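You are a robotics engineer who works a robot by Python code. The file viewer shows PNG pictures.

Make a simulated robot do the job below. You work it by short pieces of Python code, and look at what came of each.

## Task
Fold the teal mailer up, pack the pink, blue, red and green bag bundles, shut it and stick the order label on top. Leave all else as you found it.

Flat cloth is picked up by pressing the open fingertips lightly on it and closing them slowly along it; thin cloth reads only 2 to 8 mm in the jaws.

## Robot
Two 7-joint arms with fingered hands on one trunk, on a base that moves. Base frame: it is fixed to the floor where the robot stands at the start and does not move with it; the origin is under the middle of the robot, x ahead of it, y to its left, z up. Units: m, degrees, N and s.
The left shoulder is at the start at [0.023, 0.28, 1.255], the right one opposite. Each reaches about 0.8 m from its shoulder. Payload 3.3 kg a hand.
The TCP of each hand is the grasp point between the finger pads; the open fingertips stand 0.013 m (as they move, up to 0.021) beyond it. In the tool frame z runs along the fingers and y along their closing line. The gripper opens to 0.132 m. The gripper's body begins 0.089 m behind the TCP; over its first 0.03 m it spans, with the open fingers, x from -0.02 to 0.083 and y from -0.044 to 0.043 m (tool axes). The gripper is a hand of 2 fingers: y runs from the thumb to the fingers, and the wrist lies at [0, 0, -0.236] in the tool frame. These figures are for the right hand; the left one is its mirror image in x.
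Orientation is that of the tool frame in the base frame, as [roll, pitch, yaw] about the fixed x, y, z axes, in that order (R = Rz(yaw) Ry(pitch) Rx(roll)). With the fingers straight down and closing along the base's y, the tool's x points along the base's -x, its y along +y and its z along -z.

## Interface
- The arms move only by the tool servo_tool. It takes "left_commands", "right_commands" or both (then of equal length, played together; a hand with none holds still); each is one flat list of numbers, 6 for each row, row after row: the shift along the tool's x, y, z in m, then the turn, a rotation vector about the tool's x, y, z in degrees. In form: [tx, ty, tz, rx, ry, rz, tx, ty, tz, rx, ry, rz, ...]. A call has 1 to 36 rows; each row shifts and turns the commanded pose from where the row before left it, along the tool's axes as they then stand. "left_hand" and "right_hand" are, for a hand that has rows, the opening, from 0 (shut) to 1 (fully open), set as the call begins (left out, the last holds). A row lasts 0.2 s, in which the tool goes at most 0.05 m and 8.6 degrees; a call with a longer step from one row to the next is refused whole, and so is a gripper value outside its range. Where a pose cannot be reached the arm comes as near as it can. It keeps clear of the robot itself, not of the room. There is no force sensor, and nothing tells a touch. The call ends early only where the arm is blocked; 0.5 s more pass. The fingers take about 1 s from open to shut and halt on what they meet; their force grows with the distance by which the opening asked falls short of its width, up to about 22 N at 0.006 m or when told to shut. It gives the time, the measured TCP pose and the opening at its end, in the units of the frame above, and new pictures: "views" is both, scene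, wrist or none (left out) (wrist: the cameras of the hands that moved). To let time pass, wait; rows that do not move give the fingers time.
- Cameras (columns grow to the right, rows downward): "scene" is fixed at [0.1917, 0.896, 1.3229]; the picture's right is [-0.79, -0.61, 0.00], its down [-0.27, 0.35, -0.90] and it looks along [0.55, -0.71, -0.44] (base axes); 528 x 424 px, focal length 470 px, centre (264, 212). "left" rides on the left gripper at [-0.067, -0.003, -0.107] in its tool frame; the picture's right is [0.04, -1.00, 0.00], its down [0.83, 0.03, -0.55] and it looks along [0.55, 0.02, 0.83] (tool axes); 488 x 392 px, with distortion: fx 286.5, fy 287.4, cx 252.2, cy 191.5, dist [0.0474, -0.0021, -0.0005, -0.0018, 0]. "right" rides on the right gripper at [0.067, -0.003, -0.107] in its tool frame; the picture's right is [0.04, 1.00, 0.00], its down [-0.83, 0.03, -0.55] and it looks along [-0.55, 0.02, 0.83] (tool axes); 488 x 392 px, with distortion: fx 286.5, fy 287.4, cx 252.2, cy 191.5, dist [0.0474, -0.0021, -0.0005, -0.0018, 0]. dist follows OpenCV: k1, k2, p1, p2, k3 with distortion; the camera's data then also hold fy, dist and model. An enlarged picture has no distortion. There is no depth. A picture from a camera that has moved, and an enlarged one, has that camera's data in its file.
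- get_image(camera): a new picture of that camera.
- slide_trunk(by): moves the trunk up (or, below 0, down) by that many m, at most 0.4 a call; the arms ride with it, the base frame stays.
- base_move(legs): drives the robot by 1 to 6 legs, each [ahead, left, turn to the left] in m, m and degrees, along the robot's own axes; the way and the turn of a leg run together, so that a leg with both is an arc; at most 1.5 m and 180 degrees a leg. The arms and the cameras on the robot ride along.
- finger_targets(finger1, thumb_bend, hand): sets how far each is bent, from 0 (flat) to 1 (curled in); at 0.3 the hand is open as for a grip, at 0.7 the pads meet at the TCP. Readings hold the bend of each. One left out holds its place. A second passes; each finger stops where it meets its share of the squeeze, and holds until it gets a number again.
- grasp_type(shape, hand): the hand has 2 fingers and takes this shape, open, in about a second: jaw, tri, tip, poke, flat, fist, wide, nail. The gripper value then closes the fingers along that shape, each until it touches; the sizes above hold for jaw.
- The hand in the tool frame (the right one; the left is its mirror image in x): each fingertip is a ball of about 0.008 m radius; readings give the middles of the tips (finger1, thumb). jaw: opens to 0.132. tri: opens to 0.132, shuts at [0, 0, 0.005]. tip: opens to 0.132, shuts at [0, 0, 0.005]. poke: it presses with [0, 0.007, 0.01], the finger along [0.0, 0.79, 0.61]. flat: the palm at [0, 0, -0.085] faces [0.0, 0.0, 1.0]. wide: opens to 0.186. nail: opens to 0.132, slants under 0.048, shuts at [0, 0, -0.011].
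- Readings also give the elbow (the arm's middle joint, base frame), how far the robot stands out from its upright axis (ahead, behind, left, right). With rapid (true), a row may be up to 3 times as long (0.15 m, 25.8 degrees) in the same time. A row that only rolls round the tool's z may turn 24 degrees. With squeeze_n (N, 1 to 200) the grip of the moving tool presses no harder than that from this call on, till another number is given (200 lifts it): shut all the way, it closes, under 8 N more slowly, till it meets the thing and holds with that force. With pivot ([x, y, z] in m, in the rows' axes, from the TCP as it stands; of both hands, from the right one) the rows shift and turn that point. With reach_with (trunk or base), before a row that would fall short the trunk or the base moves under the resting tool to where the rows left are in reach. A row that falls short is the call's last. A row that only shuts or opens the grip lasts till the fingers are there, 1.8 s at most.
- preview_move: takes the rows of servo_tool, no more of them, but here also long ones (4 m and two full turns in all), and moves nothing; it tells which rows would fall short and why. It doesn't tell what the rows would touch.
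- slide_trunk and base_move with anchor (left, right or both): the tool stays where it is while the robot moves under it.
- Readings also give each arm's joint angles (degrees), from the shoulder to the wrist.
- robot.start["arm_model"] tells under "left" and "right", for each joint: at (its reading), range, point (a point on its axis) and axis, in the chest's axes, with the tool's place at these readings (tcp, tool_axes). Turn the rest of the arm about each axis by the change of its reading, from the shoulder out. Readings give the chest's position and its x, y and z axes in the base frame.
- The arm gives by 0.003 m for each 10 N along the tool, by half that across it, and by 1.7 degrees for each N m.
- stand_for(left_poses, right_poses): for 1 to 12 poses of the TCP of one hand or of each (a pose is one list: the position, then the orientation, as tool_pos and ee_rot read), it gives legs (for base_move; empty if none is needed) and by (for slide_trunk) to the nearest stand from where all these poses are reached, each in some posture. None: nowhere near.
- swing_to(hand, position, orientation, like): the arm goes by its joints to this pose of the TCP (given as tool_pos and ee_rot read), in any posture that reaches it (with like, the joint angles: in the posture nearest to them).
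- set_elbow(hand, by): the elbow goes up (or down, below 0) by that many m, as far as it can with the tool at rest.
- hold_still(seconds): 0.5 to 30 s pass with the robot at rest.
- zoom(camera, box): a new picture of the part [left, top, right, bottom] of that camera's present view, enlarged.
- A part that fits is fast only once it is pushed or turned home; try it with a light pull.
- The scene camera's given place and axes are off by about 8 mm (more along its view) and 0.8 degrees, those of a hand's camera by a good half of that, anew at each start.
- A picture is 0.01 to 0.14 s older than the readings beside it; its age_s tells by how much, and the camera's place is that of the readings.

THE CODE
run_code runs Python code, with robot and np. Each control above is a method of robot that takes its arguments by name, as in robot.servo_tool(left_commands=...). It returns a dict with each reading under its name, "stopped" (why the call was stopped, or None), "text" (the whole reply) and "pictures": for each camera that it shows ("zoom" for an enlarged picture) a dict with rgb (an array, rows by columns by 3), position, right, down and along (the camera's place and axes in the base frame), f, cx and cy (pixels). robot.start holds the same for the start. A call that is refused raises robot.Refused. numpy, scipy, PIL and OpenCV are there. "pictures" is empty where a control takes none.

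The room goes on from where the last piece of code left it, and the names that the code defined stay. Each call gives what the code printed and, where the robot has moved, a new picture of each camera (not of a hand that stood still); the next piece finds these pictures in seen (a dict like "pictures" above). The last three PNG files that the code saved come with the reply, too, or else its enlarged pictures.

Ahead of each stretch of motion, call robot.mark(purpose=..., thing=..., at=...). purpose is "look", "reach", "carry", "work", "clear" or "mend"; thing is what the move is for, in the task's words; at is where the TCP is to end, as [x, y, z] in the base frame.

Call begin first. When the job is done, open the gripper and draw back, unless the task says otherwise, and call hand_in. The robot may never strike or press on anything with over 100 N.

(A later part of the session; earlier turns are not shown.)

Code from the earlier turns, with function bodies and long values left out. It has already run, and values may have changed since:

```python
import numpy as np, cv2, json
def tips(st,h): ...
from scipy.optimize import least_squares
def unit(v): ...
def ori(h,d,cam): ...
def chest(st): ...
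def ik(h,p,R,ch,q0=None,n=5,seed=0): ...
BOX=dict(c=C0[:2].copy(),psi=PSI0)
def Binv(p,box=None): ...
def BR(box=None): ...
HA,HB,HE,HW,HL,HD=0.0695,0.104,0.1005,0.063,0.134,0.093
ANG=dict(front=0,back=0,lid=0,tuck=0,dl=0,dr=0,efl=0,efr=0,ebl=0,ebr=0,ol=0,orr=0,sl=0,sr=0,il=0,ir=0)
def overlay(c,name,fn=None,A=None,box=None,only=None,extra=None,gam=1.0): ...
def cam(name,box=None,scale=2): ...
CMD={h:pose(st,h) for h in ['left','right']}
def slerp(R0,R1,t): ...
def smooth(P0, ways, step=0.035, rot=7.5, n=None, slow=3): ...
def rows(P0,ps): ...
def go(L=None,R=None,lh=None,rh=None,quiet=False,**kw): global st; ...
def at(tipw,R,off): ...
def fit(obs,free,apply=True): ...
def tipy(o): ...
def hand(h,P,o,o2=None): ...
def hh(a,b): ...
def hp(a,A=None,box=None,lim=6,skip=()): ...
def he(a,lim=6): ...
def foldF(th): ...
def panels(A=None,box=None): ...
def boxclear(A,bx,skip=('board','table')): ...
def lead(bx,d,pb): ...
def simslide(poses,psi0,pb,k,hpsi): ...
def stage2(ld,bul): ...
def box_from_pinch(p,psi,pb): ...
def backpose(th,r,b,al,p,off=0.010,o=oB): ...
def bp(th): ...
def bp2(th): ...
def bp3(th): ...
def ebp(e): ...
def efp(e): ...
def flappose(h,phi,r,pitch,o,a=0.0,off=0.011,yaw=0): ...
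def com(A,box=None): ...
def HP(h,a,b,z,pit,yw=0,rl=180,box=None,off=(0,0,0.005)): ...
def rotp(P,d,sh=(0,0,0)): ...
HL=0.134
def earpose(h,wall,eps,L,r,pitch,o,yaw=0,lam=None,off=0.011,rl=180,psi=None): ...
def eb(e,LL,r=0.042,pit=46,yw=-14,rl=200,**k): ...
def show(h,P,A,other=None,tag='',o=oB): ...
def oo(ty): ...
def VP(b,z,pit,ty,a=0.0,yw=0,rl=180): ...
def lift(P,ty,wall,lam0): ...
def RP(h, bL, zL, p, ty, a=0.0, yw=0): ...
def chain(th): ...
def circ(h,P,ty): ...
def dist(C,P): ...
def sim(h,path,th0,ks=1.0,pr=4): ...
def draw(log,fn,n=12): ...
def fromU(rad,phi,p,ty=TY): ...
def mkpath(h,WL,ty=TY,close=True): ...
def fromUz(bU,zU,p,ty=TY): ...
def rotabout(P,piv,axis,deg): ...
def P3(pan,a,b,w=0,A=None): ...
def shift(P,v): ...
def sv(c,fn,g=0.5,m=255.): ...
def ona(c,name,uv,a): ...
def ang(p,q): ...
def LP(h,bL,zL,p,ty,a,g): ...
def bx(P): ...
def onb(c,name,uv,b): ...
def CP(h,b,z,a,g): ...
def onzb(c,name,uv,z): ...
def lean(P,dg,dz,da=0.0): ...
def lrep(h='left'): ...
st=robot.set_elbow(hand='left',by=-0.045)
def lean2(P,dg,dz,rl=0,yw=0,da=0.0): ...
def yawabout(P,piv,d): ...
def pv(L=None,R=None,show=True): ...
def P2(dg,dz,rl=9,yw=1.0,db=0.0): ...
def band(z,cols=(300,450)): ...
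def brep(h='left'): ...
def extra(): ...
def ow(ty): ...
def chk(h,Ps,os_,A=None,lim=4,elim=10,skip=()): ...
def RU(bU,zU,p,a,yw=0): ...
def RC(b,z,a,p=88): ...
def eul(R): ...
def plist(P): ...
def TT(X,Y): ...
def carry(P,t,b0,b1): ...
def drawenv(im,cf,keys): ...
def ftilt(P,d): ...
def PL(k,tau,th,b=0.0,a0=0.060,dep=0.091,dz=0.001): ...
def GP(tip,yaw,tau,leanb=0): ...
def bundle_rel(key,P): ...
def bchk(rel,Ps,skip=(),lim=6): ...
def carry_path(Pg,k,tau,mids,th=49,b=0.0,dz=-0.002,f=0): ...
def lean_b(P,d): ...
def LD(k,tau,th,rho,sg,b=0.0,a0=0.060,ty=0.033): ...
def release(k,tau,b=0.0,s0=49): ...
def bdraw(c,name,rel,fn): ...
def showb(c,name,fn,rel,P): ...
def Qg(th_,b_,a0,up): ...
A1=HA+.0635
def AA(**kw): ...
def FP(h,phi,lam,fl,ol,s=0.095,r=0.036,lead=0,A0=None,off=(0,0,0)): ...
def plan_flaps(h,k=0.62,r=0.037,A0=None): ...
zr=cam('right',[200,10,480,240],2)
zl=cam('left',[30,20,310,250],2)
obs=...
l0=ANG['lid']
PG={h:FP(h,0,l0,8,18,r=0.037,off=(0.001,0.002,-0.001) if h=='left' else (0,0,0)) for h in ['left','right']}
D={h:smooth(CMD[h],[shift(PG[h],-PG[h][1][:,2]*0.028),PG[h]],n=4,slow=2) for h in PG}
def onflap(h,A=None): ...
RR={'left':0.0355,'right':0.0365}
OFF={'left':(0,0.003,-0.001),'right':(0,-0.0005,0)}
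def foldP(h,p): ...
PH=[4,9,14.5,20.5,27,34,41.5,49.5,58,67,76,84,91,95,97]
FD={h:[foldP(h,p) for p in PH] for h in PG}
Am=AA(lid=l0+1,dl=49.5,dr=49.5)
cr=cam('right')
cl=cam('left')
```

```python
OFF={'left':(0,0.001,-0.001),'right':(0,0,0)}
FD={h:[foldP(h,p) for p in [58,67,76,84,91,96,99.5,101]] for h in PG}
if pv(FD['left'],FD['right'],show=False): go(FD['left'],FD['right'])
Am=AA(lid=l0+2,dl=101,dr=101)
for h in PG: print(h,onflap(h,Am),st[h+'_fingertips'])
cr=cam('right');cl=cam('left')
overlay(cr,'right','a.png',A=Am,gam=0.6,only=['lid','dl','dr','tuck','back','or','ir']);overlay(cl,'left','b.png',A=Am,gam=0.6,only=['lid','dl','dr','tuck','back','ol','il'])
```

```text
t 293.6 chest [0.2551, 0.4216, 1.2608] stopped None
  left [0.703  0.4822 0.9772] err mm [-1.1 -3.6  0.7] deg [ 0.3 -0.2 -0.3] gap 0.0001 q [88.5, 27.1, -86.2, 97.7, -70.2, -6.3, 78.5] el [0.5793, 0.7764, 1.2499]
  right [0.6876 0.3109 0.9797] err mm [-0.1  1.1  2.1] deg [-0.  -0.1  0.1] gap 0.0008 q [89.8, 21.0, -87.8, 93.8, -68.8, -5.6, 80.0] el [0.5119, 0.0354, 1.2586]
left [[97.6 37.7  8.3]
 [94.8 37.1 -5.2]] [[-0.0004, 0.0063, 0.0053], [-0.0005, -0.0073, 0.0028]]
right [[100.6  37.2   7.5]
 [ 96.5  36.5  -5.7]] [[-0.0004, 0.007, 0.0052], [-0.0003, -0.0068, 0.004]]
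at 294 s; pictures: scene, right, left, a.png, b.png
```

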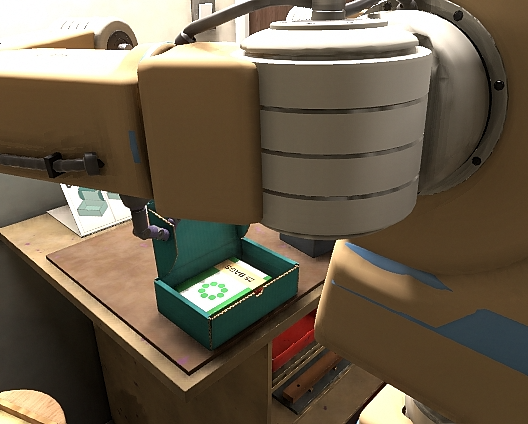

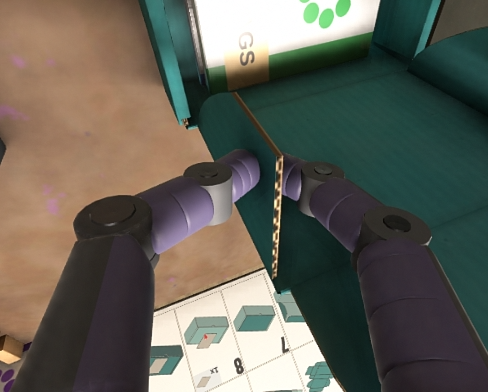

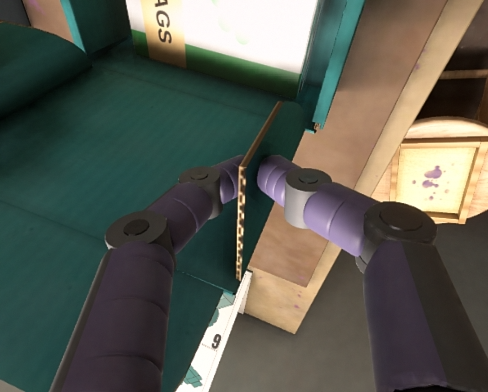

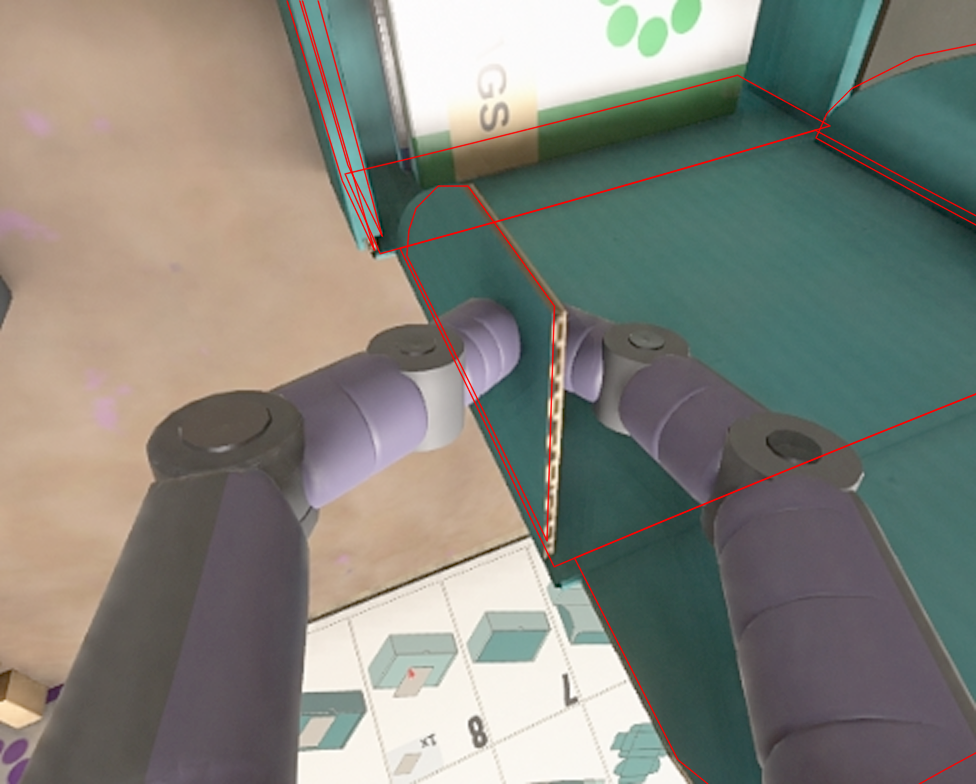

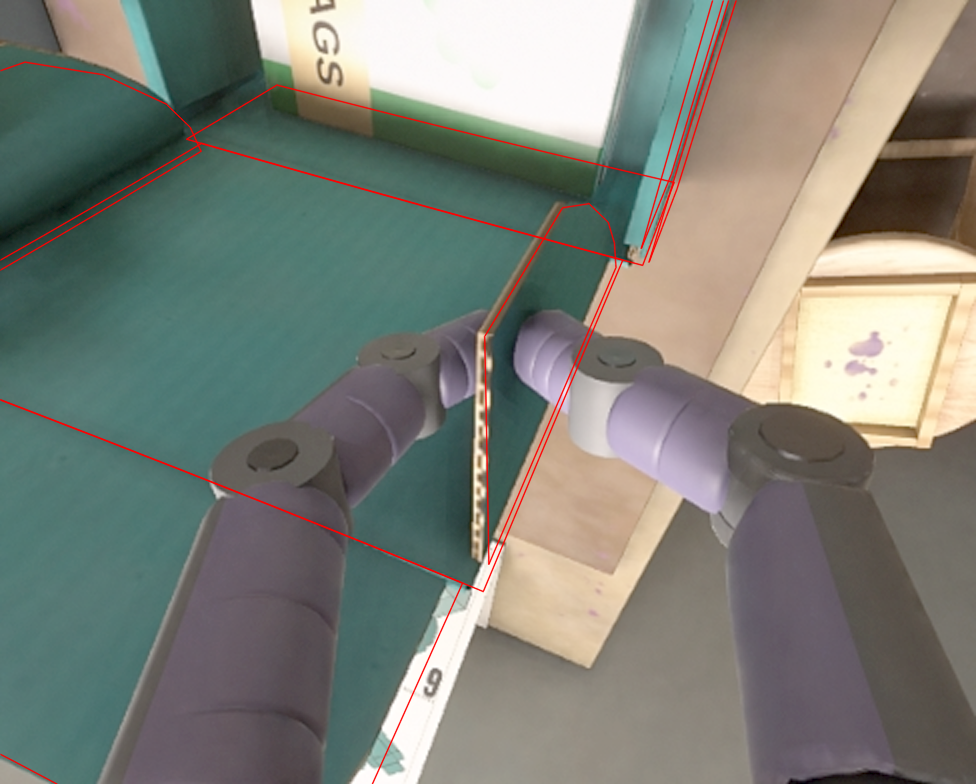

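```python
cs=cam('scene',[140,190,320,360],2);overlay(cs,'scene','a.png',A=Am,gam=0.7,only=['lid','dl','dr','tuck','back','ol','front','or'])
zr=cam('right',[130,0,460,200],2);overlay(zr,'right','b.png',A=Am,gam=0.6,only=['back','or'])
zl=cam('left',[40,0,380,200],2);overlay(zl,'left','c.png',A=Am,gam=0.6,only=['back','ol'])
```

```text
at 294 s; pictures: a.png, b.png, c.png
```

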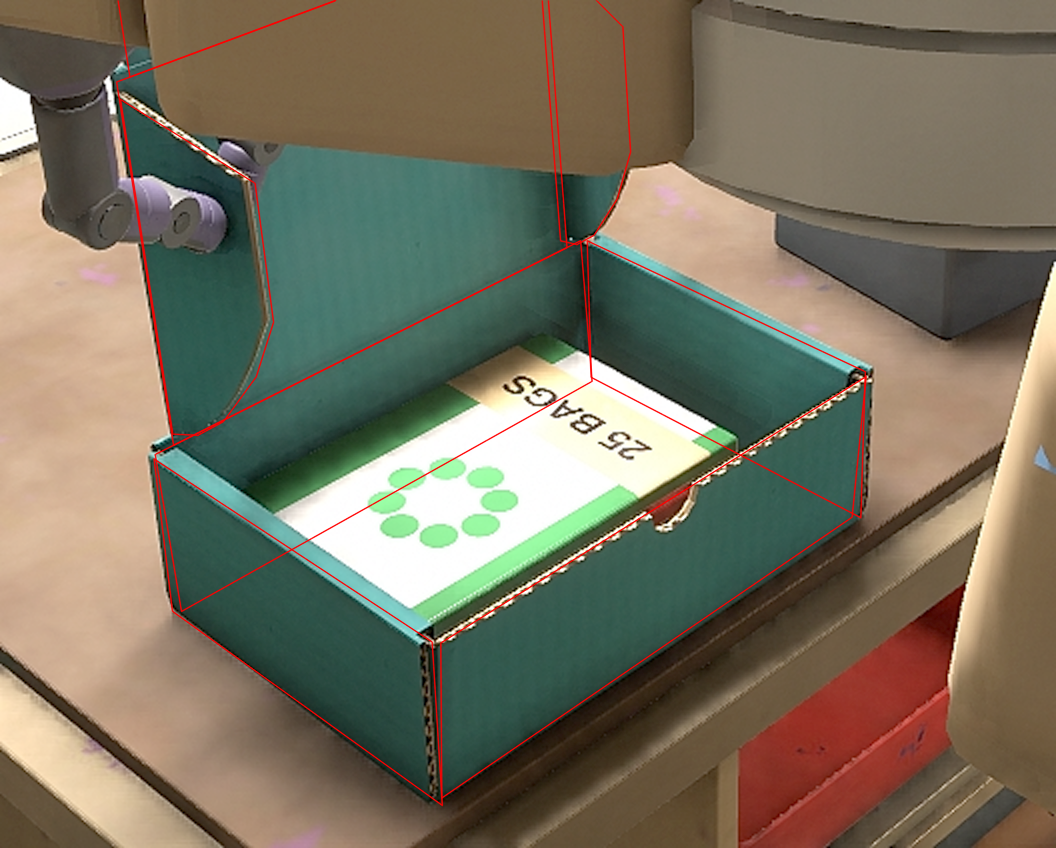

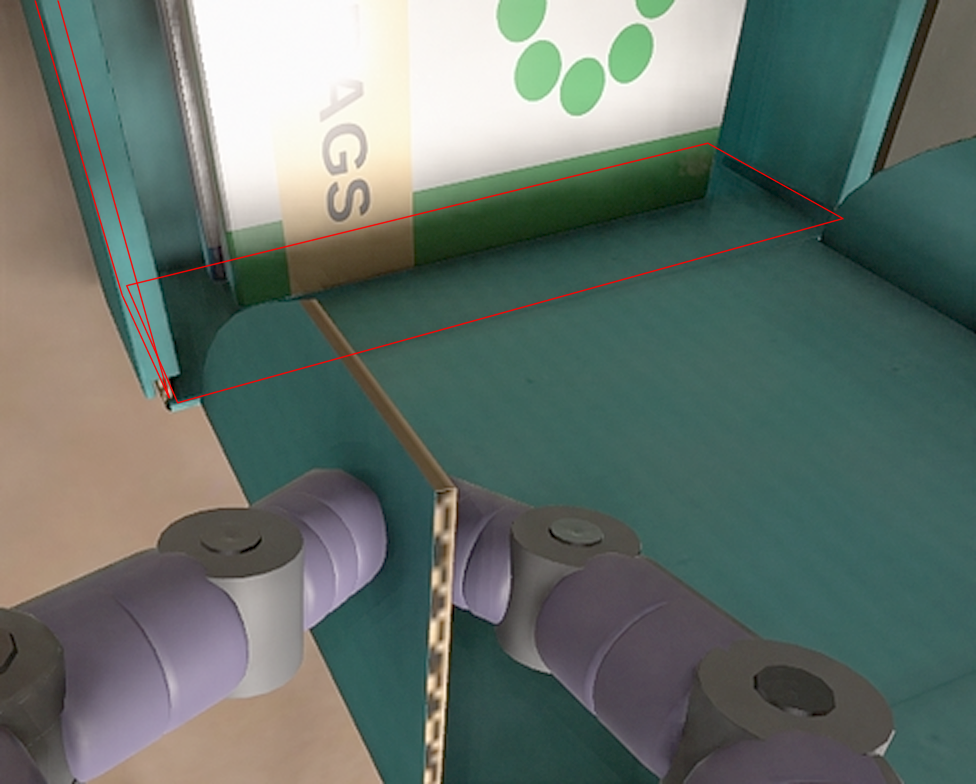

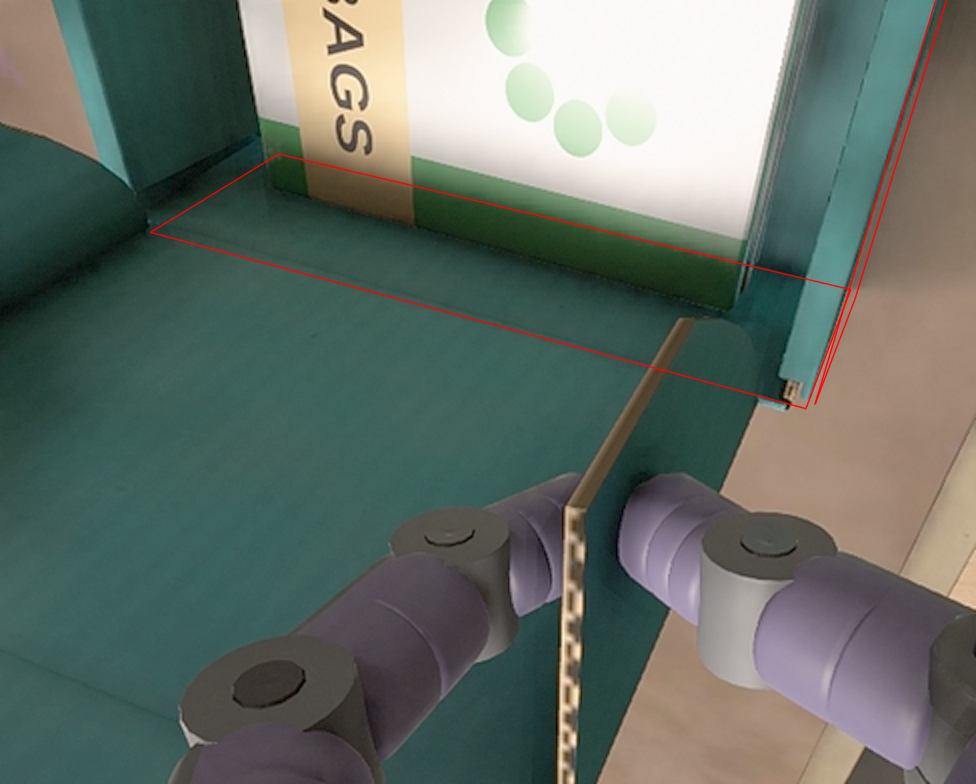

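```python
OFF={'left':(0,0.0005,-0.0015),'right':(0,-0.0015,-0.002)}
def lowP(h,l):
    u=(l-0.7)/51.3
    return FP(h,101-2*u,l,12+(l-0.7)*0.6,20+3*u,s=0.096,r=RR[h],off=OFF[h],A0=AA(back=86+2*u))
LM=[4,9,15,21,26,30,34,39,44,48,51,52]
LW={h:[lowP(h,l) for l in LM] for h in PG}
for h in PG:
    for P,l in zip(LW[h],LM):
        r=hp(hand(h,P,0.0),AA(lid=l,dl=99,dr=99,back=86+2*l/52),lim=9,skip=('dl','dr'))
        if r: print(h,l,r)
robot.mark(purpose='work',thing='mailer lid',at=[float(x) for x in LW['right'][-1][0]])
if pv(LW['left'],LW['right'],show=False): go(LW['left'][:6],LW['right'][:6])
Am=AA(lid=30,dl=100,dr=100,back=87.1)
for h in PG: print(h,onflap(h,Am))
cr=cam('right');cl=cam('left')
overlay(cr,'right','a.png',A=Am,gam=0.6,only=['lid','dl','dr','tuck','back','or']);overlay(cl,'left','b.png',A=Am,gam=0.6,only=['lid','dl','dr','tuck','back','ol'])
cs=cam('scene',[140,190,320,360],2);overlay(cs,'scene','c.png',A=Am,gam=0.7,only=['lid','dl','dr','tuck','back','ol','front','or'])
```

```text
left 51 [('tuck', 'f1 l0', 8)]
left 52 [('tuck', 'f1 l0', 7)]
right 52 [('tuck', 'f1 l0', 9)]
t 295.6 chest [0.2537, 0.4217, 1.26] stopped None
  left [0.6558 0.4883 0.9479] err mm [-0.2 -2.   0.7] deg [ 0.2 -0.5 -0.1] gap 0.0001 q [78.6, 34.6, -90.2, 125.0, -62.3, -39.4, 83.0] el [0.5625, 0.8174, 1.2048]
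  right [0.6386 0.3134 0.9478] err mm [-0.9  1.7  1.6] deg [ 0.2 -0.2  0.1] gap 0.0019 q [80.8, 27.9, -92.5, 121.4, -61.7, -38.9, 85.6] el [0.4953, 0.0069, 1.2092]
left [[97.4 36.6  7.3]
 [94.7 36.7 -6.3]]
right [[98.6 37.3  6.4]
 [94.5 37.5 -6.8]]
at 296 s; pictures: scene, right, left, a.png, b.png, c.png
```

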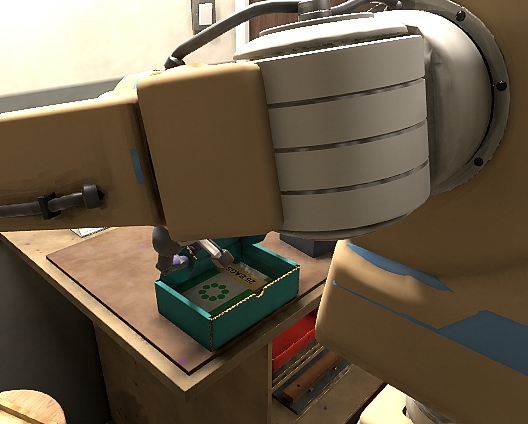

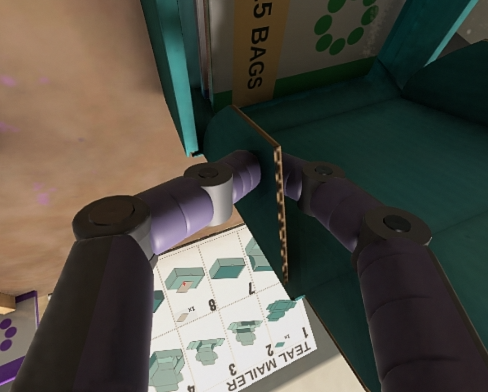

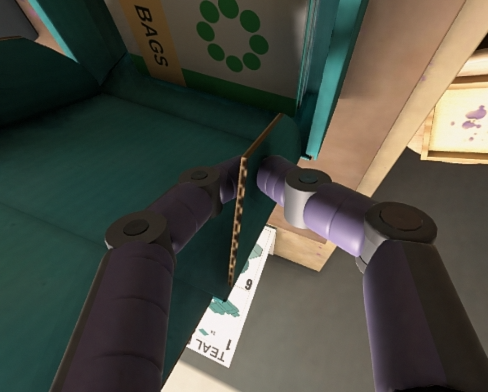

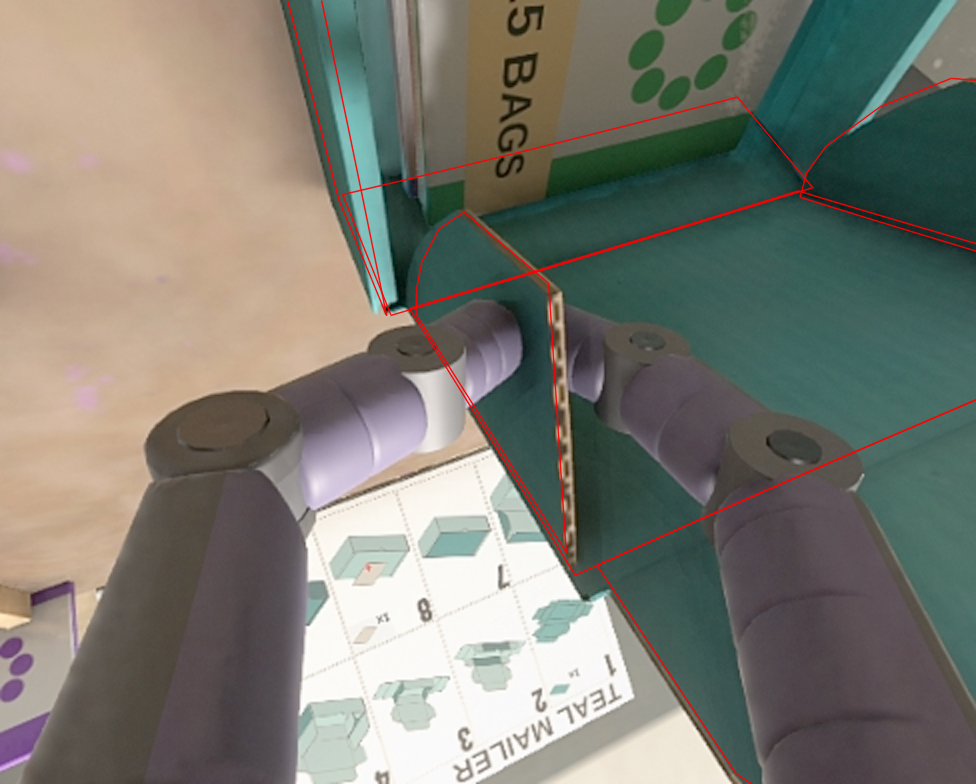

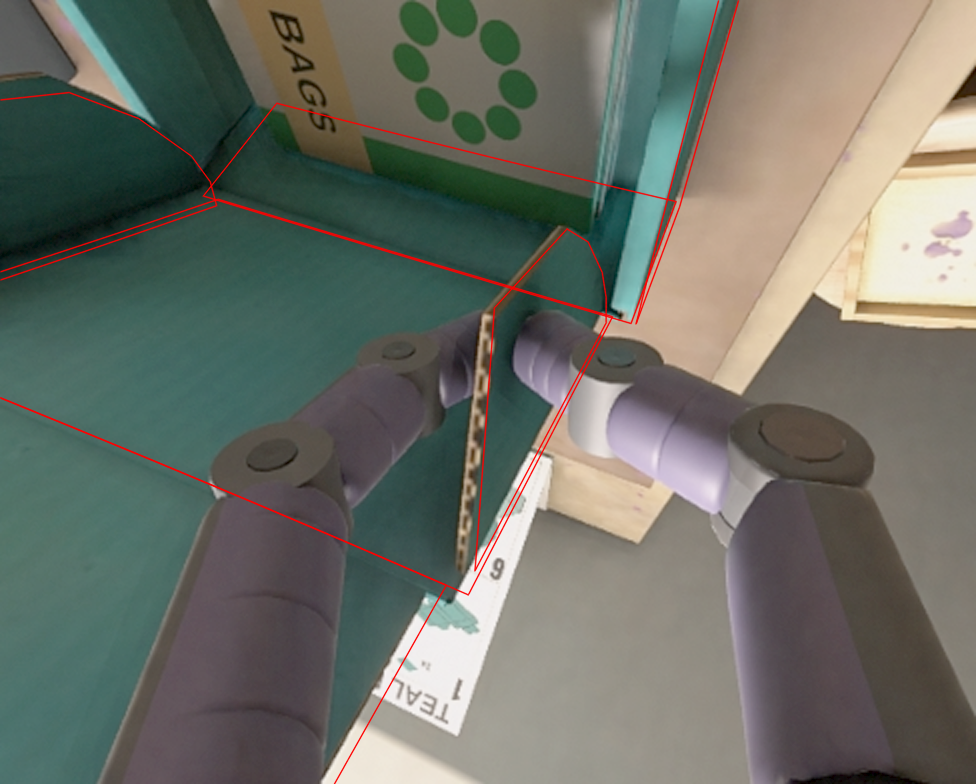

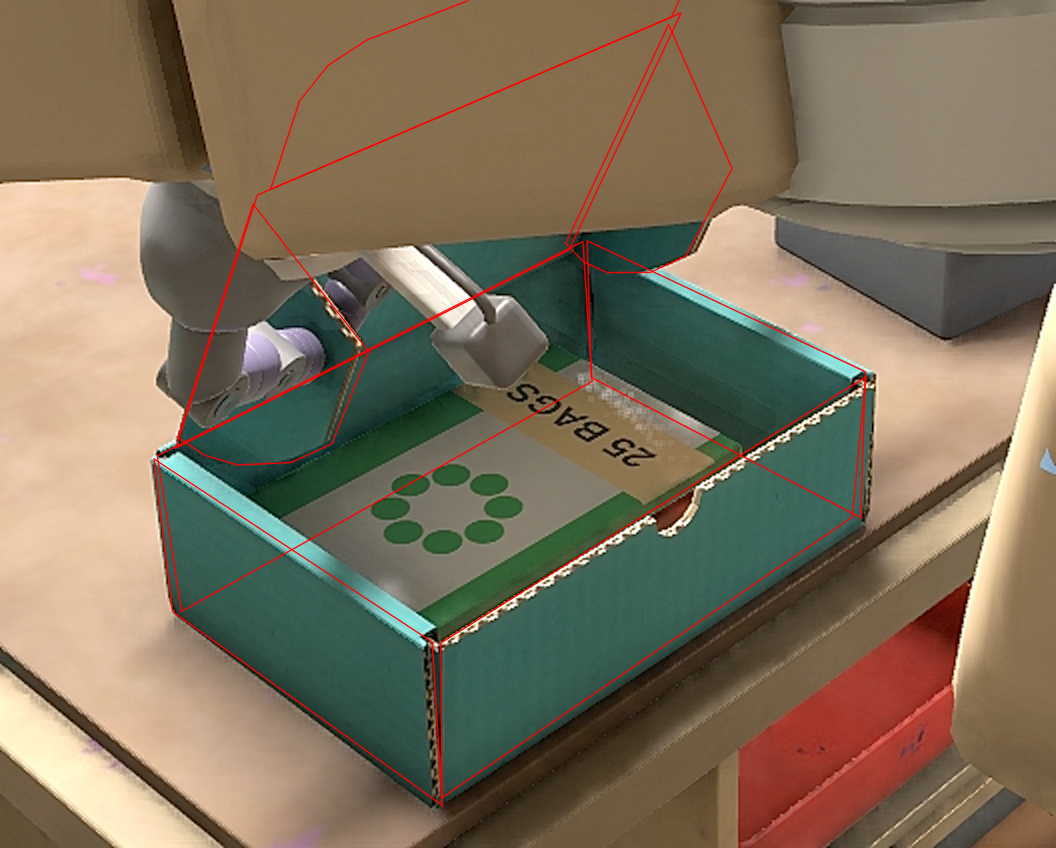

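```python
LW={h:[shift(lowP(h,l),BR()@np.array([0.0005,0,-0.0005])*(l-30)/22) for l in [35,41,46,50,52]] for h in PG}
if pv(LW['left'],LW['right'],show=False): go(LW['left'],LW['right'])
Am=AA(lid=52,dl=99,dr=99,back=88)
for h in PG: print(h,onflap(h,Am))
print(extra())
cr=cam('right');cl=cam('left')
overlay(cr,'right','a.png',A=Am,gam=0.6,only=['lid','dl','dr','tuck','back','or']);overlay(cl,'left','b.png',A=Am,gam=0.6,only=['lid','dl','dr','tuck','back','ol'])
cs=cam('scene',[140,190,320,360],2);overlay(cs,'scene','c.png',A=Am,gam=0.7,only=['lid','dl','dr','tuck','back','ol','front','or'])
```

```text
t 297.2 chest [0.2532, 0.4228, 1.2614] stopped None
  left [0.6334 0.4906 0.9106] err mm [-0.3 -2.3 -0.8] deg [ 0.2 -0.1 -0. ] gap 0.0001 q [57.1, 42.9, -96.7, 129.5, -13.3, -62.5, 29.5] el [0.5063, 0.8565, 1.1314]
  right [0.6158 0.3132 0.9116] err mm [-1.6  0.2  1.4] deg [-0.  -0.1  0.1] gap 0.0008 q [65.5, 34.6, -103.8, 126.8, -18.9, -64.0, 42.3] el [0.4548, -0.0242, 1.1469]
left [[95.5 37.   7.4]
 [93.4 38.3 -6.1]]
right [[98.4 36.9  5. ]
 [94.5 37.8 -8.3]]
{}
at 297 s; pictures: scene, right, left, a.png, b.png, c.png
```

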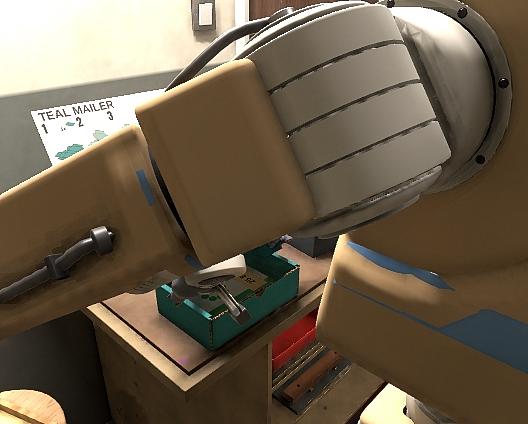

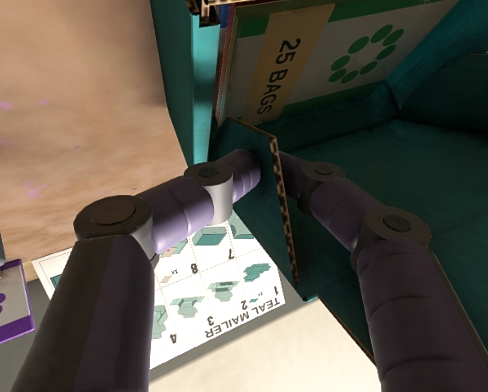

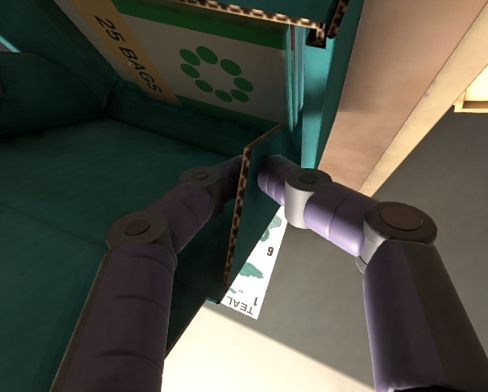

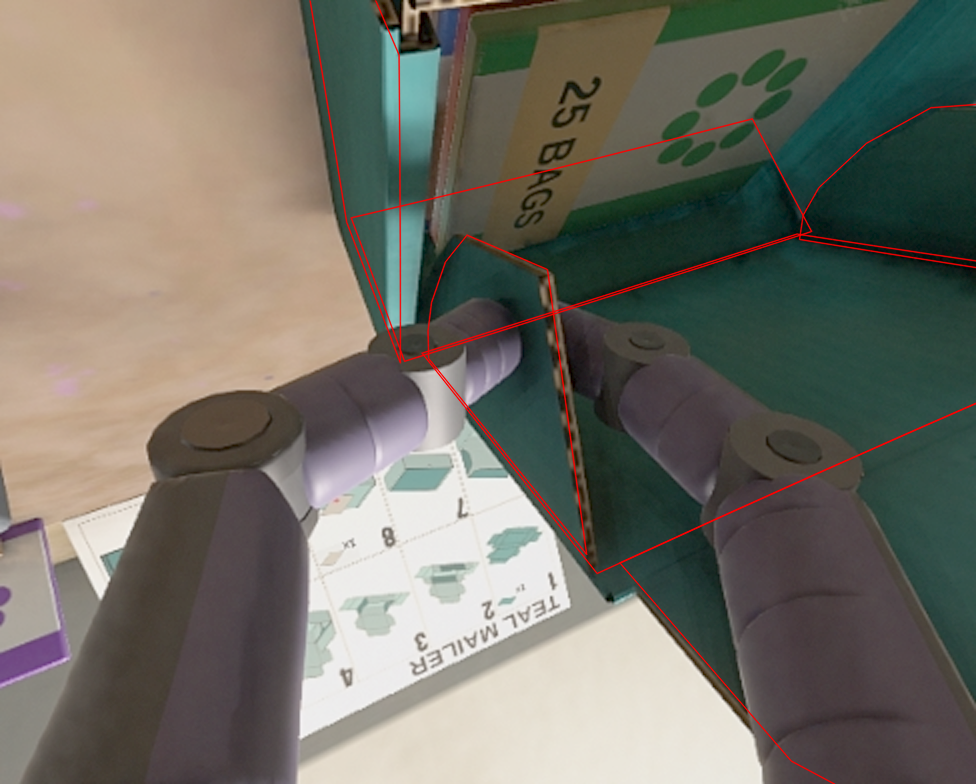

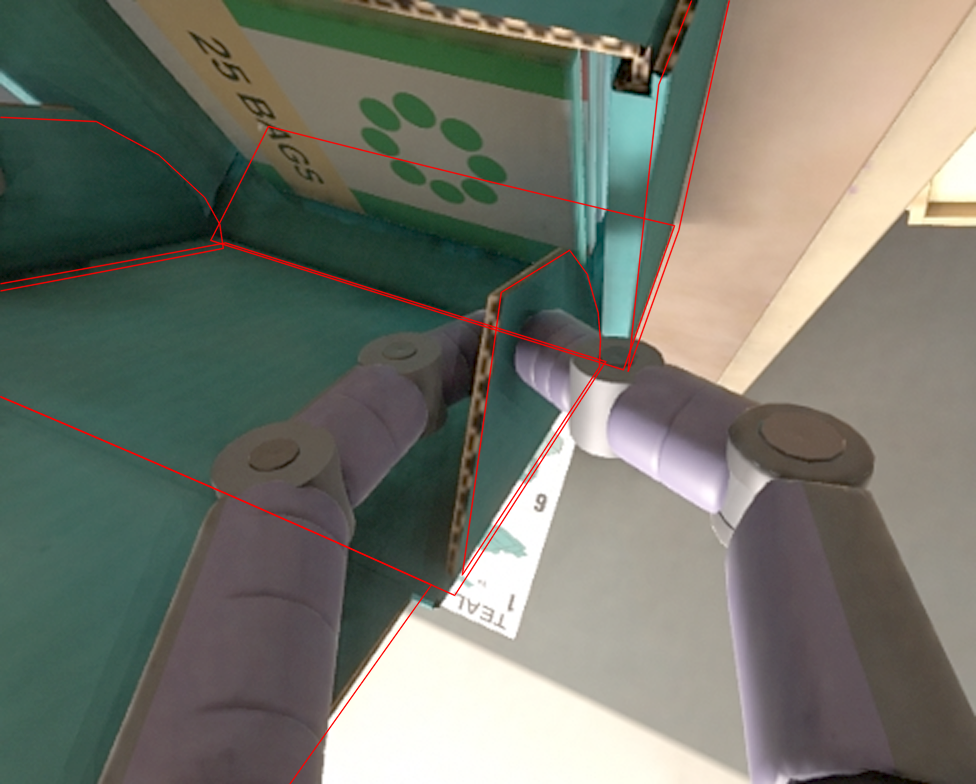

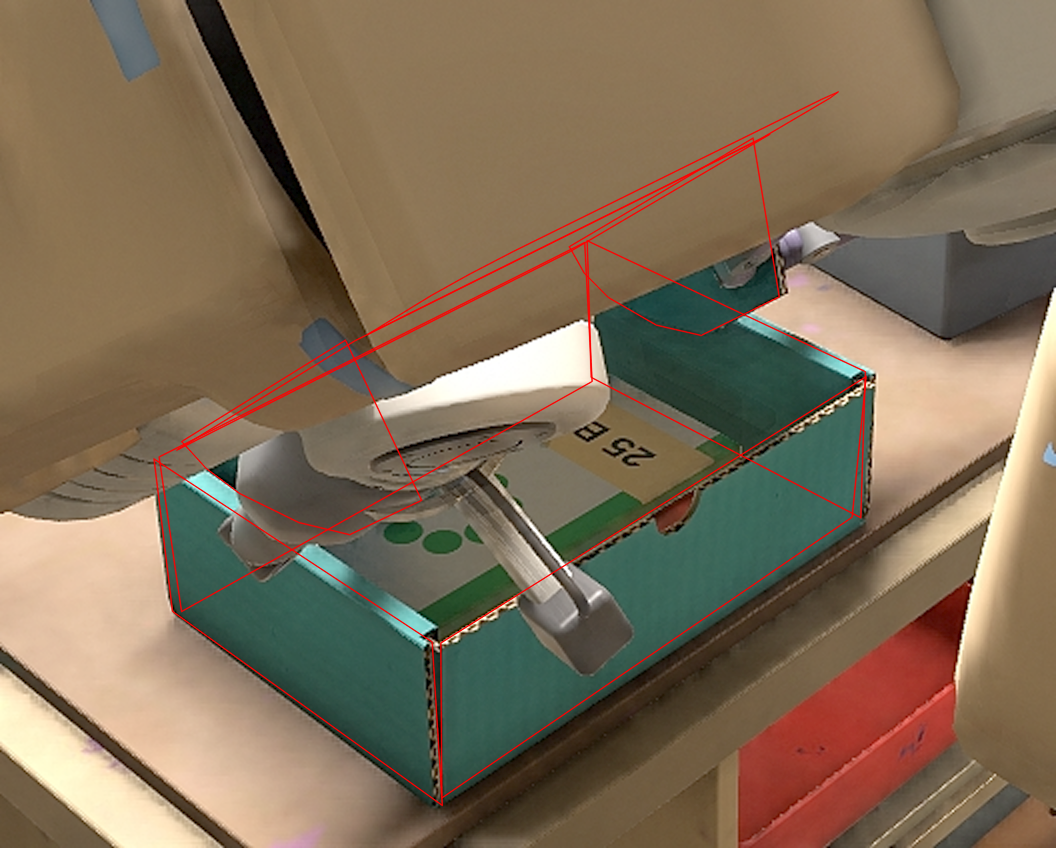

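```python
ANG.update(lid=52,dl=90,dr=90,back=88)
BOX['c']=BOX['c']+np.array([-0.002,-0.002])
HL=0.135
def lidax(A=None):
    M=panels(A)['lid'][0];return M[:3,0],M[:3,2],M[:3,1]   # s, d (inner normal), b
def TKP(psi,lag,lam=None,r=0.036,b=0.075,inc=14,back=0.0,A0=None):
    A=dict(A0 or ANG);A['tuck']=psi
    if lam is not None: A['lid']=lam
    M=panels(A)['tuck'][0];tc=(M@[A1+HL+r,b,-0.0015,1])[:3]
    es,ed,eb=lidax(A)
    t=np.cos(np.radians(inc))*eb+np.sin(np.radians(inc))*unit(es*0.9-ed*0.3)
    a=np.radians(psi+lag);camd=-(np.cos(a)*es+np.sin(a)*ed)
    R=ori('left',-t,camd)
    return at(tc+back*t,R,[0,0,0.005])
es,ed,eb=lidax()
def exitw(h):
    sg=1 if h=='left' else -1;P=CMD[h]
    return [shift(P,es*0.010+sg*eb*0.003),shift(P,es*0.026+ed*0.002+sg*eb*0.005),shift(P,es*0.040+ed*0.004+sg*eb*0.012)]
XL=exitw('left');XR=exitw('right')
for h,X_ in [('left',XL),('right',XR)]: chk(h,X_,0.14,lim=6)
preT=TKP(0,0,back=0.04)
mid=(shift(XL[-1],eb*0.042+es*0.008)[0],slerp(XL[-1][1],preT[1],0.22))
mid2=(preT[0]+eb*0.015+ed*0.008,slerp(XL[-1][1],preT[1],0.7))
WL_=smooth(XL[-1],[mid,mid2,preT],rot=8.2,slow=2);print(len(WL_));chk('left',WL_,0.2,lim=10)
PS=[(3,3),(7,7),(12,10),(17,13),(23,15),(29,17),(35,19),(42,20),(49,21),(56,22),(63,22),(69,22),(73,22),(75,22)]
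TF=[TKP(p,l) for p,l in PS]
for (p,l),P in zip(PS,TF):
    r=hp(hand('left',P,0.0),AA(tuck=p),lim=10,skip=('tuck',))
    if r: print(p,r)
q=st['left_joint angles']
for i,P in enumerate(XL+WL_+[TKP(0,0)]+TF):
    r=ik('left',P[0],P[1],chest(st),q0=q,n=1);q=r[1]
    if i%4==0: print('   ',i,r)
print(pv(XL+WL_+[TKP(0,0)]+TF,None))
```

```text
left 0 [('tuck', 'f1 l0', 6)] []
   right 0 [('dr', 'th tip', 3)] []
   right 1 [('dr', 'th tip', 5)] []
16
69 [('dl', 'f1 l1', 7)]
73 [('dl', 'f1 l1', 4)]
75 [('dl', 'f1 l1', 3)]
    0 (13, array([ 40,  44, -75, 131, -24, -63,  24]), array([0.46, 0.87, 1.09]))
    4 (5, array([  7,  53, -51, 139,  -2, -49, -23]), array([0.36, 0.91, 1.07]))
    8 (11, array([  0,  64, -49, 133,   4, -17, -49]), array([0.34, 0.95, 1.12]))
    12 (19, array([  8,  68, -49, 125,  -4,   8, -68]), array([0.36, 0.96, 1.14]))
    16 (31, array([ 24,  63, -51, 113, -22,  27, -91]), array([0.4 , 0.94, 1.13]))
    20 (35, array([  31,   55,  -56,  109,  -27,   24, -105]), array([0.43, 0.91, 1.11]))
    24 (35, array([  52,   58,  -91,  109,   -4,   26, -131]), array([0.46, 0.92, 1.15]))
    28 (14, array([  65,   55, -114,  106,   12,   27, -158]), array([0.48, 0.9 , 1.17]))
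    32 (-37, array([  73,   48, -133,  101,   28,   27, -172]), array([0.51, 0.88, 1.18]))
34 rows | ['every row is in reach']
True
at 297 s; pictures: scene
```

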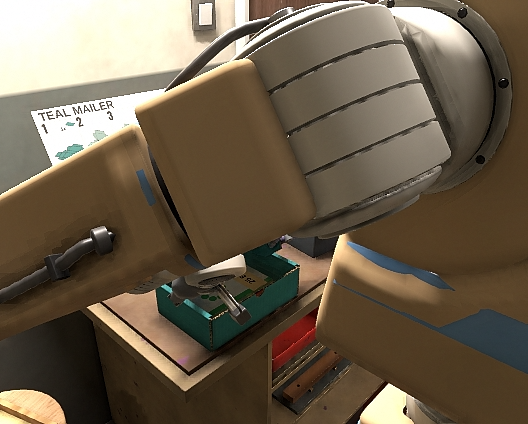

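```python
def STR(lam,A0=None,b=0.045,zr=0.042,gapr=0.0,gapl=0.002,span=0.124,pit=26,bk=12):
    # left hand: rear tip behind the back wall, front tip on the lid
    A=dict(A0 or ANG);A['lid']=lam;Pn=panels(A)
    rear=(Pn['back'][0]@[HA+zr,b,-0.003-0.008-gapr,1])[:3]
    t=BR()@np.array([np.sin(np.radians(bk))*np.cos(np.radians(pit)),np.cos(np.radians(bk))*np.cos(np.radians(pit)),np.sin(np.radians(pit))])
    def f(x):
        fr=(Pn['lid'][0]@[A1+x[0],x[1],-0.003-0.008-gapl,1])[:3];return [np.linalg.norm(fr-rear)-span,(fr-rear)@t]
    x=least_squares(f,[0.1,b]).x;fr=(Pn['lid'][0]@[A1+x[0],x[1],-0.011-gapl,1])[:3]
    c=unit(fr-rear);camd=np.cross(c,t);camd*=-np.sign(camd[2])
    return at((fr+rear)/2,ori('left',-t,camd),[0,0,0.005]),x
def TP(psi,lam,r,fl,ol,b=0.015,gap=0.0,A0=None):
    # right hand, shut: the nearer tip touches the tuck's outer face
    A=dict(A0 or ANG);A.update(lid=lam,tuck=psi);M=panels(A)['tuck'][0]
    tc=(M@[A1+HL+r,b,-0.011-gap,1])[:3];n=-M[:3,2]
    f_,o_=np.radians(fl),np.radians(ol)
    t=BR()@np.array([-np.sin(f_)*np.cos(o_),-np.sin(o_),np.cos(f_)*np.cos(o_)])
    R=ori('right',-t,BR()@np.array([-np.cos(f_),0,-np.sin(f_)]))
    k=R[:,1]@n
    P=at(tc+n*0.0082*abs(k),R,[0,0,0.005])
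    return (P[0]-R[:,1]*0+0,P[1])
oL=oo(0.062)
for lam in [50,60,72,82,92]:
    P,x=STR(lam,b=0.05);print(lam,np.round(x,3),np.round(Binv(P[0]),3),ik('left',P[0],P[1],chest(st),q0=[60,45,-100,100,-20,0,0],n=1),hp(hand('left',P,oL),AA(lid=lam,tuck=100 if lam>55 else 0),lim=6),he(hand('left',P,oL),lim=10))
for psi,lam,r,fl in [(0,50,.048,4),(25,50,.045,8),(50,52,.042,14),(80,53,.038,22),(102,55,.036,27),(102,64,.035,29),(102,72,.034,30)]:
    P=TP(psi,lam,r,fl,42);print(psi,lam,np.round(Binv(P[0]),3),ik('right',P[0],P[1],chest(st),q0=st['right_joint angles'],n=1),hp(hand('right',P,0),AA(lid=lam,tuck=psi),lim=8),np.round(P[0]-P[1][:,2]*0.236,3),hh(hand('right',P,0),hand('left',STR(lam,b=0.05)[0],oL)))
```

```text
50 [0.097 0.018] [0.045 0.038 0.09 ] (36, array([ 70,  15, -99,  38, -41,  60,  -5]), array([0.57, 0.72, 1.16])) [('back', 'th tip', 0), ('lid', 'f1 tip', 2), ('dl', 'th l1', 6)] []
60 [0.1   0.026] [0.038 0.043 0.085] (38, array([ 69,  16, -97,  40, -43,  58, -16]), array([0.57, 0.73, 1.15])) [('back', 'th tip', 0), ('lid', 'th l1', 2), ('dl', 'th l1', 6), ('ebl', 'th l1', 6)] []
72 [0.104 0.038] [0.03  0.048 0.077] (40, array([ 67,  18, -96,  42, -44,  57, -29]), array([0.56, 0.73, 1.15])) [('back', 'th tip', 0), ('lid', 'th l1', 2), ('dl', 'th l1', 5), ('ebl', 'th l1', 5), ('ol', 'th l0', 5)] []
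82 [0.108 0.048] [0.025 0.053 0.068] (40, array([ 66,  18, -96,  42, -44,  57, -41]), array([0.56, 0.74, 1.14])) [('back', 'th tip', 0), ('lid', 'th l1', 2), ('dl', 'th l1', 5), ('ebl', 'th l0', 4), ('ol', 'th l0', 4)] []
92 [0.11  0.059] [0.022 0.059 0.059] (38, array([ 65,  18, -97,  40, -44,  58, -52]), array([0.56, 0.74, 1.14])) [('back', 'th tip', 0), ('lid', 'th l1', 2), ('dl', 'th l1', 5), ('ebl', 'th l0', 3), ('ol', 'th l0', 3), ('sl', 'th l0', 5)] []
0 50 [-0.056  0.012  0.198] (34, array([ 86,  24, -90, 110, -48,  -3,  81]), array([0.51, 0.02, 1.24])) [('tuck', 'th tip', 0)] [0.57  0.259 1.186] (67, 'th tip', 'f1 tip')
25 50 [-0.068  0.012  0.183] (29, array([ 82,  25, -89, 115, -48, -12,  79]), array([0.5 , 0.02, 1.22])) [('tuck', 'th tip', 0)] [0.546 0.261 1.17 ] (68, 'th tip', 'f1 tip')
50 52 [-0.077  0.012  0.16 ] (25, array([ 75,  25, -88, 119, -48, -23,  72]), array([0.49, 0.02, 1.19])) [('tuck', 'th tip', 0)] [0.52  0.264 1.143] (65, 'th tip', 'f1 tip')
80 53 [-0.073  0.012  0.137] (24, array([ 63,  26, -83, 120, -45, -35,  58]), array([0.47, 0.01, 1.14])) [('tuck', 'th tip', 0)] [0.5   0.265 1.112] (58, 'th tip', 'f1 tip')
102 55 [-0.066  0.012  0.12 ] (25, array([ 53,  27, -78, 119, -41, -40,  43]), array([0.45, 0.01, 1.1 ])) [('tuck', 'th tip', 0)] [0.493 0.266 1.089] (50, 'th tip', 'f1 tip')
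102 64 [-0.072  0.012  0.099] (26, array([ 46,  28, -78, 118, -34, -43,  31]), array([0.43, 0.01, 1.08])) [('tuck', 'th tip', 0)] [0.482 0.267 1.065] (48, 'f1 tip', 'f1 tip')
102 72 [-0.074  0.012  0.08 ] (28, array([ 42,  28, -78, 116, -27, -43,  22]), array([0.41, 0.01, 1.06])) [('front', 'th tip', 2), ('tuck', 'th tip', 0)] [0.476 0.267 1.045] (46, 'f1 tip', 'f1 tip')
at 297 s; pictures: none, as the robot has not moved
```

```python
S0,_=STR(50,b=0.05,gapr=0.008,gapl=0.012,span=2*tipy(0.98))
tS=-S0[1][:,2]
preS=shift(S0,tS*0.085+eb*0.01)
w1=(XL[-1][0]+eb*0.05+es*0.004,slerp(XL[-1][1],S0[1],0.35))
w2=(0.5*(w1[0]+preS[0])+eb*0.022,slerp(XL[-1][1],S0[1],0.85))
LA_=XL+smooth(XL[-1],[w1,w2],rot=8.2,n=8,slow=0)
LB_=smooth(LA_[-1],[preS,shift(S0,tS*0.03)],n=6,slow=2)
H0=TP(0,50,0.046,4,42,gap=0.022)
r1=(XR[-1][0]-eb*0.055+es*0.012-ed*0.005,slerp(XR[-1][1],H0[1],0.25))
r2=(XR[-1][0]-eb*0.05+es*0.035-ed*0.075,slerp(XR[-1][1],H0[1],0.7))
RA_=XR+smooth(XR[-1],[r1,r2],n=8,slow=0)
RB_=smooth(RA_[-1],[shift(H0,-eb*0.06-ed*0.012),H0],n=6,slow=2)
for lam in [52,44]:
    A_=AA(lid=lam);print('lid',lam)
    chk('left',LA_[3:],0.14,A=A_,lim=8);chk('left',LB_,0.98,A=A_,lim=6);chk('right',RA_[3:],0.14,A=A_,lim=8);chk('right',RB_,0.0,A=A_,lim=8)
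for X_,h in [(LA_+LB_,'left'),(RA_+RB_,'right')]:
    rr=np.array(rows(CMD[h],X_)).reshape(-1,6);print(np.round(np.linalg.norm(rr[:,3:],axis=1),1),np.round(np.linalg.norm(rr[:,:3],axis=1)*1000))
print(pv(LA_+LB_,RA_+RB_))
```

```text
lid 52
lid 44
   right 4 [('tuck', 'th tip', 5)] []
   right 5 [('tuck', 'th tip', 3)] []
[0.  0.  0.  6.4 6.4 6.4 6.4 6.4 6.4 6.4 6.4 3.2 3.2 2.3 0.3 0.  0. ] [10. 16. 16. 15. 15. 14. 10. 13. 13. 13. 13. 26. 26. 25. 26. 18.  9.]
[0.  0.  0.  2.9 2.9 3.5 3.6 3.6 3.6 3.6 3.6 3.7 3.7 3.3 1.  0.  0. ] [10. 16. 16. 17. 17. 15. 13. 14. 15. 15. 15. 33. 33. 33. 33. 22. 11.]
17 rows | ['every row is in reach']
True
at 297 s; pictures: scene
```

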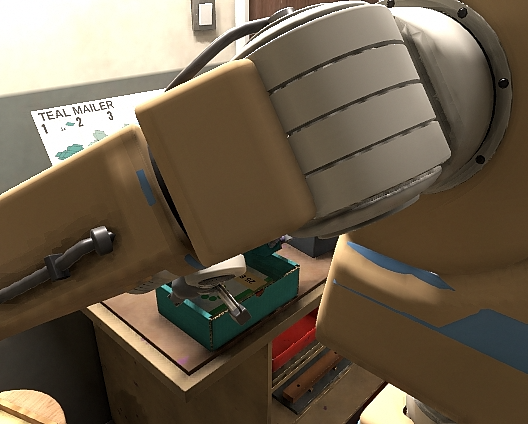

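```python
robot.mark(purpose='clear',thing='dust flaps of the mailer lid',at=[float(x) for x in RA_[-1][0]])
go([CMD['left']],[CMD['right']],lh=0.15,rh=0.107)
cr=cam('right');cl=cam('left')
overlay(cr,'right','a.png',gam=0.6,only=['lid','dl','dr','tuck','back','or','sr']);overlay(cl,'left','b.png',gam=0.6,only=['lid','dl','dr','tuck','back','ol','sl'])
```

```text
t 299.0 chest [0.2534, 0.4227, 1.2614] stopped None
  left [0.6335 0.4902 0.9104] err mm [-0.2 -2.7 -1. ] deg [ 0.2 -0.1 -0.2] gap 0.0196 q [57.1, 43.0, -96.7, 129.5, -13.2, -62.2, 29.4] el [0.5063, 0.8565, 1.1314]
  right [0.6188 0.3129 0.9108] err mm [ 1.4 -0.1  0.6] deg [ 0.2 -0.   0.3] gap 0.0195 q [65.5, 34.7, -104.1, 126.4, -17.9, -63.4, 41.3] el [0.4546, -0.0217, 1.1481]
at 299 s; pictures: scene, right, left, a.png, b.png
```

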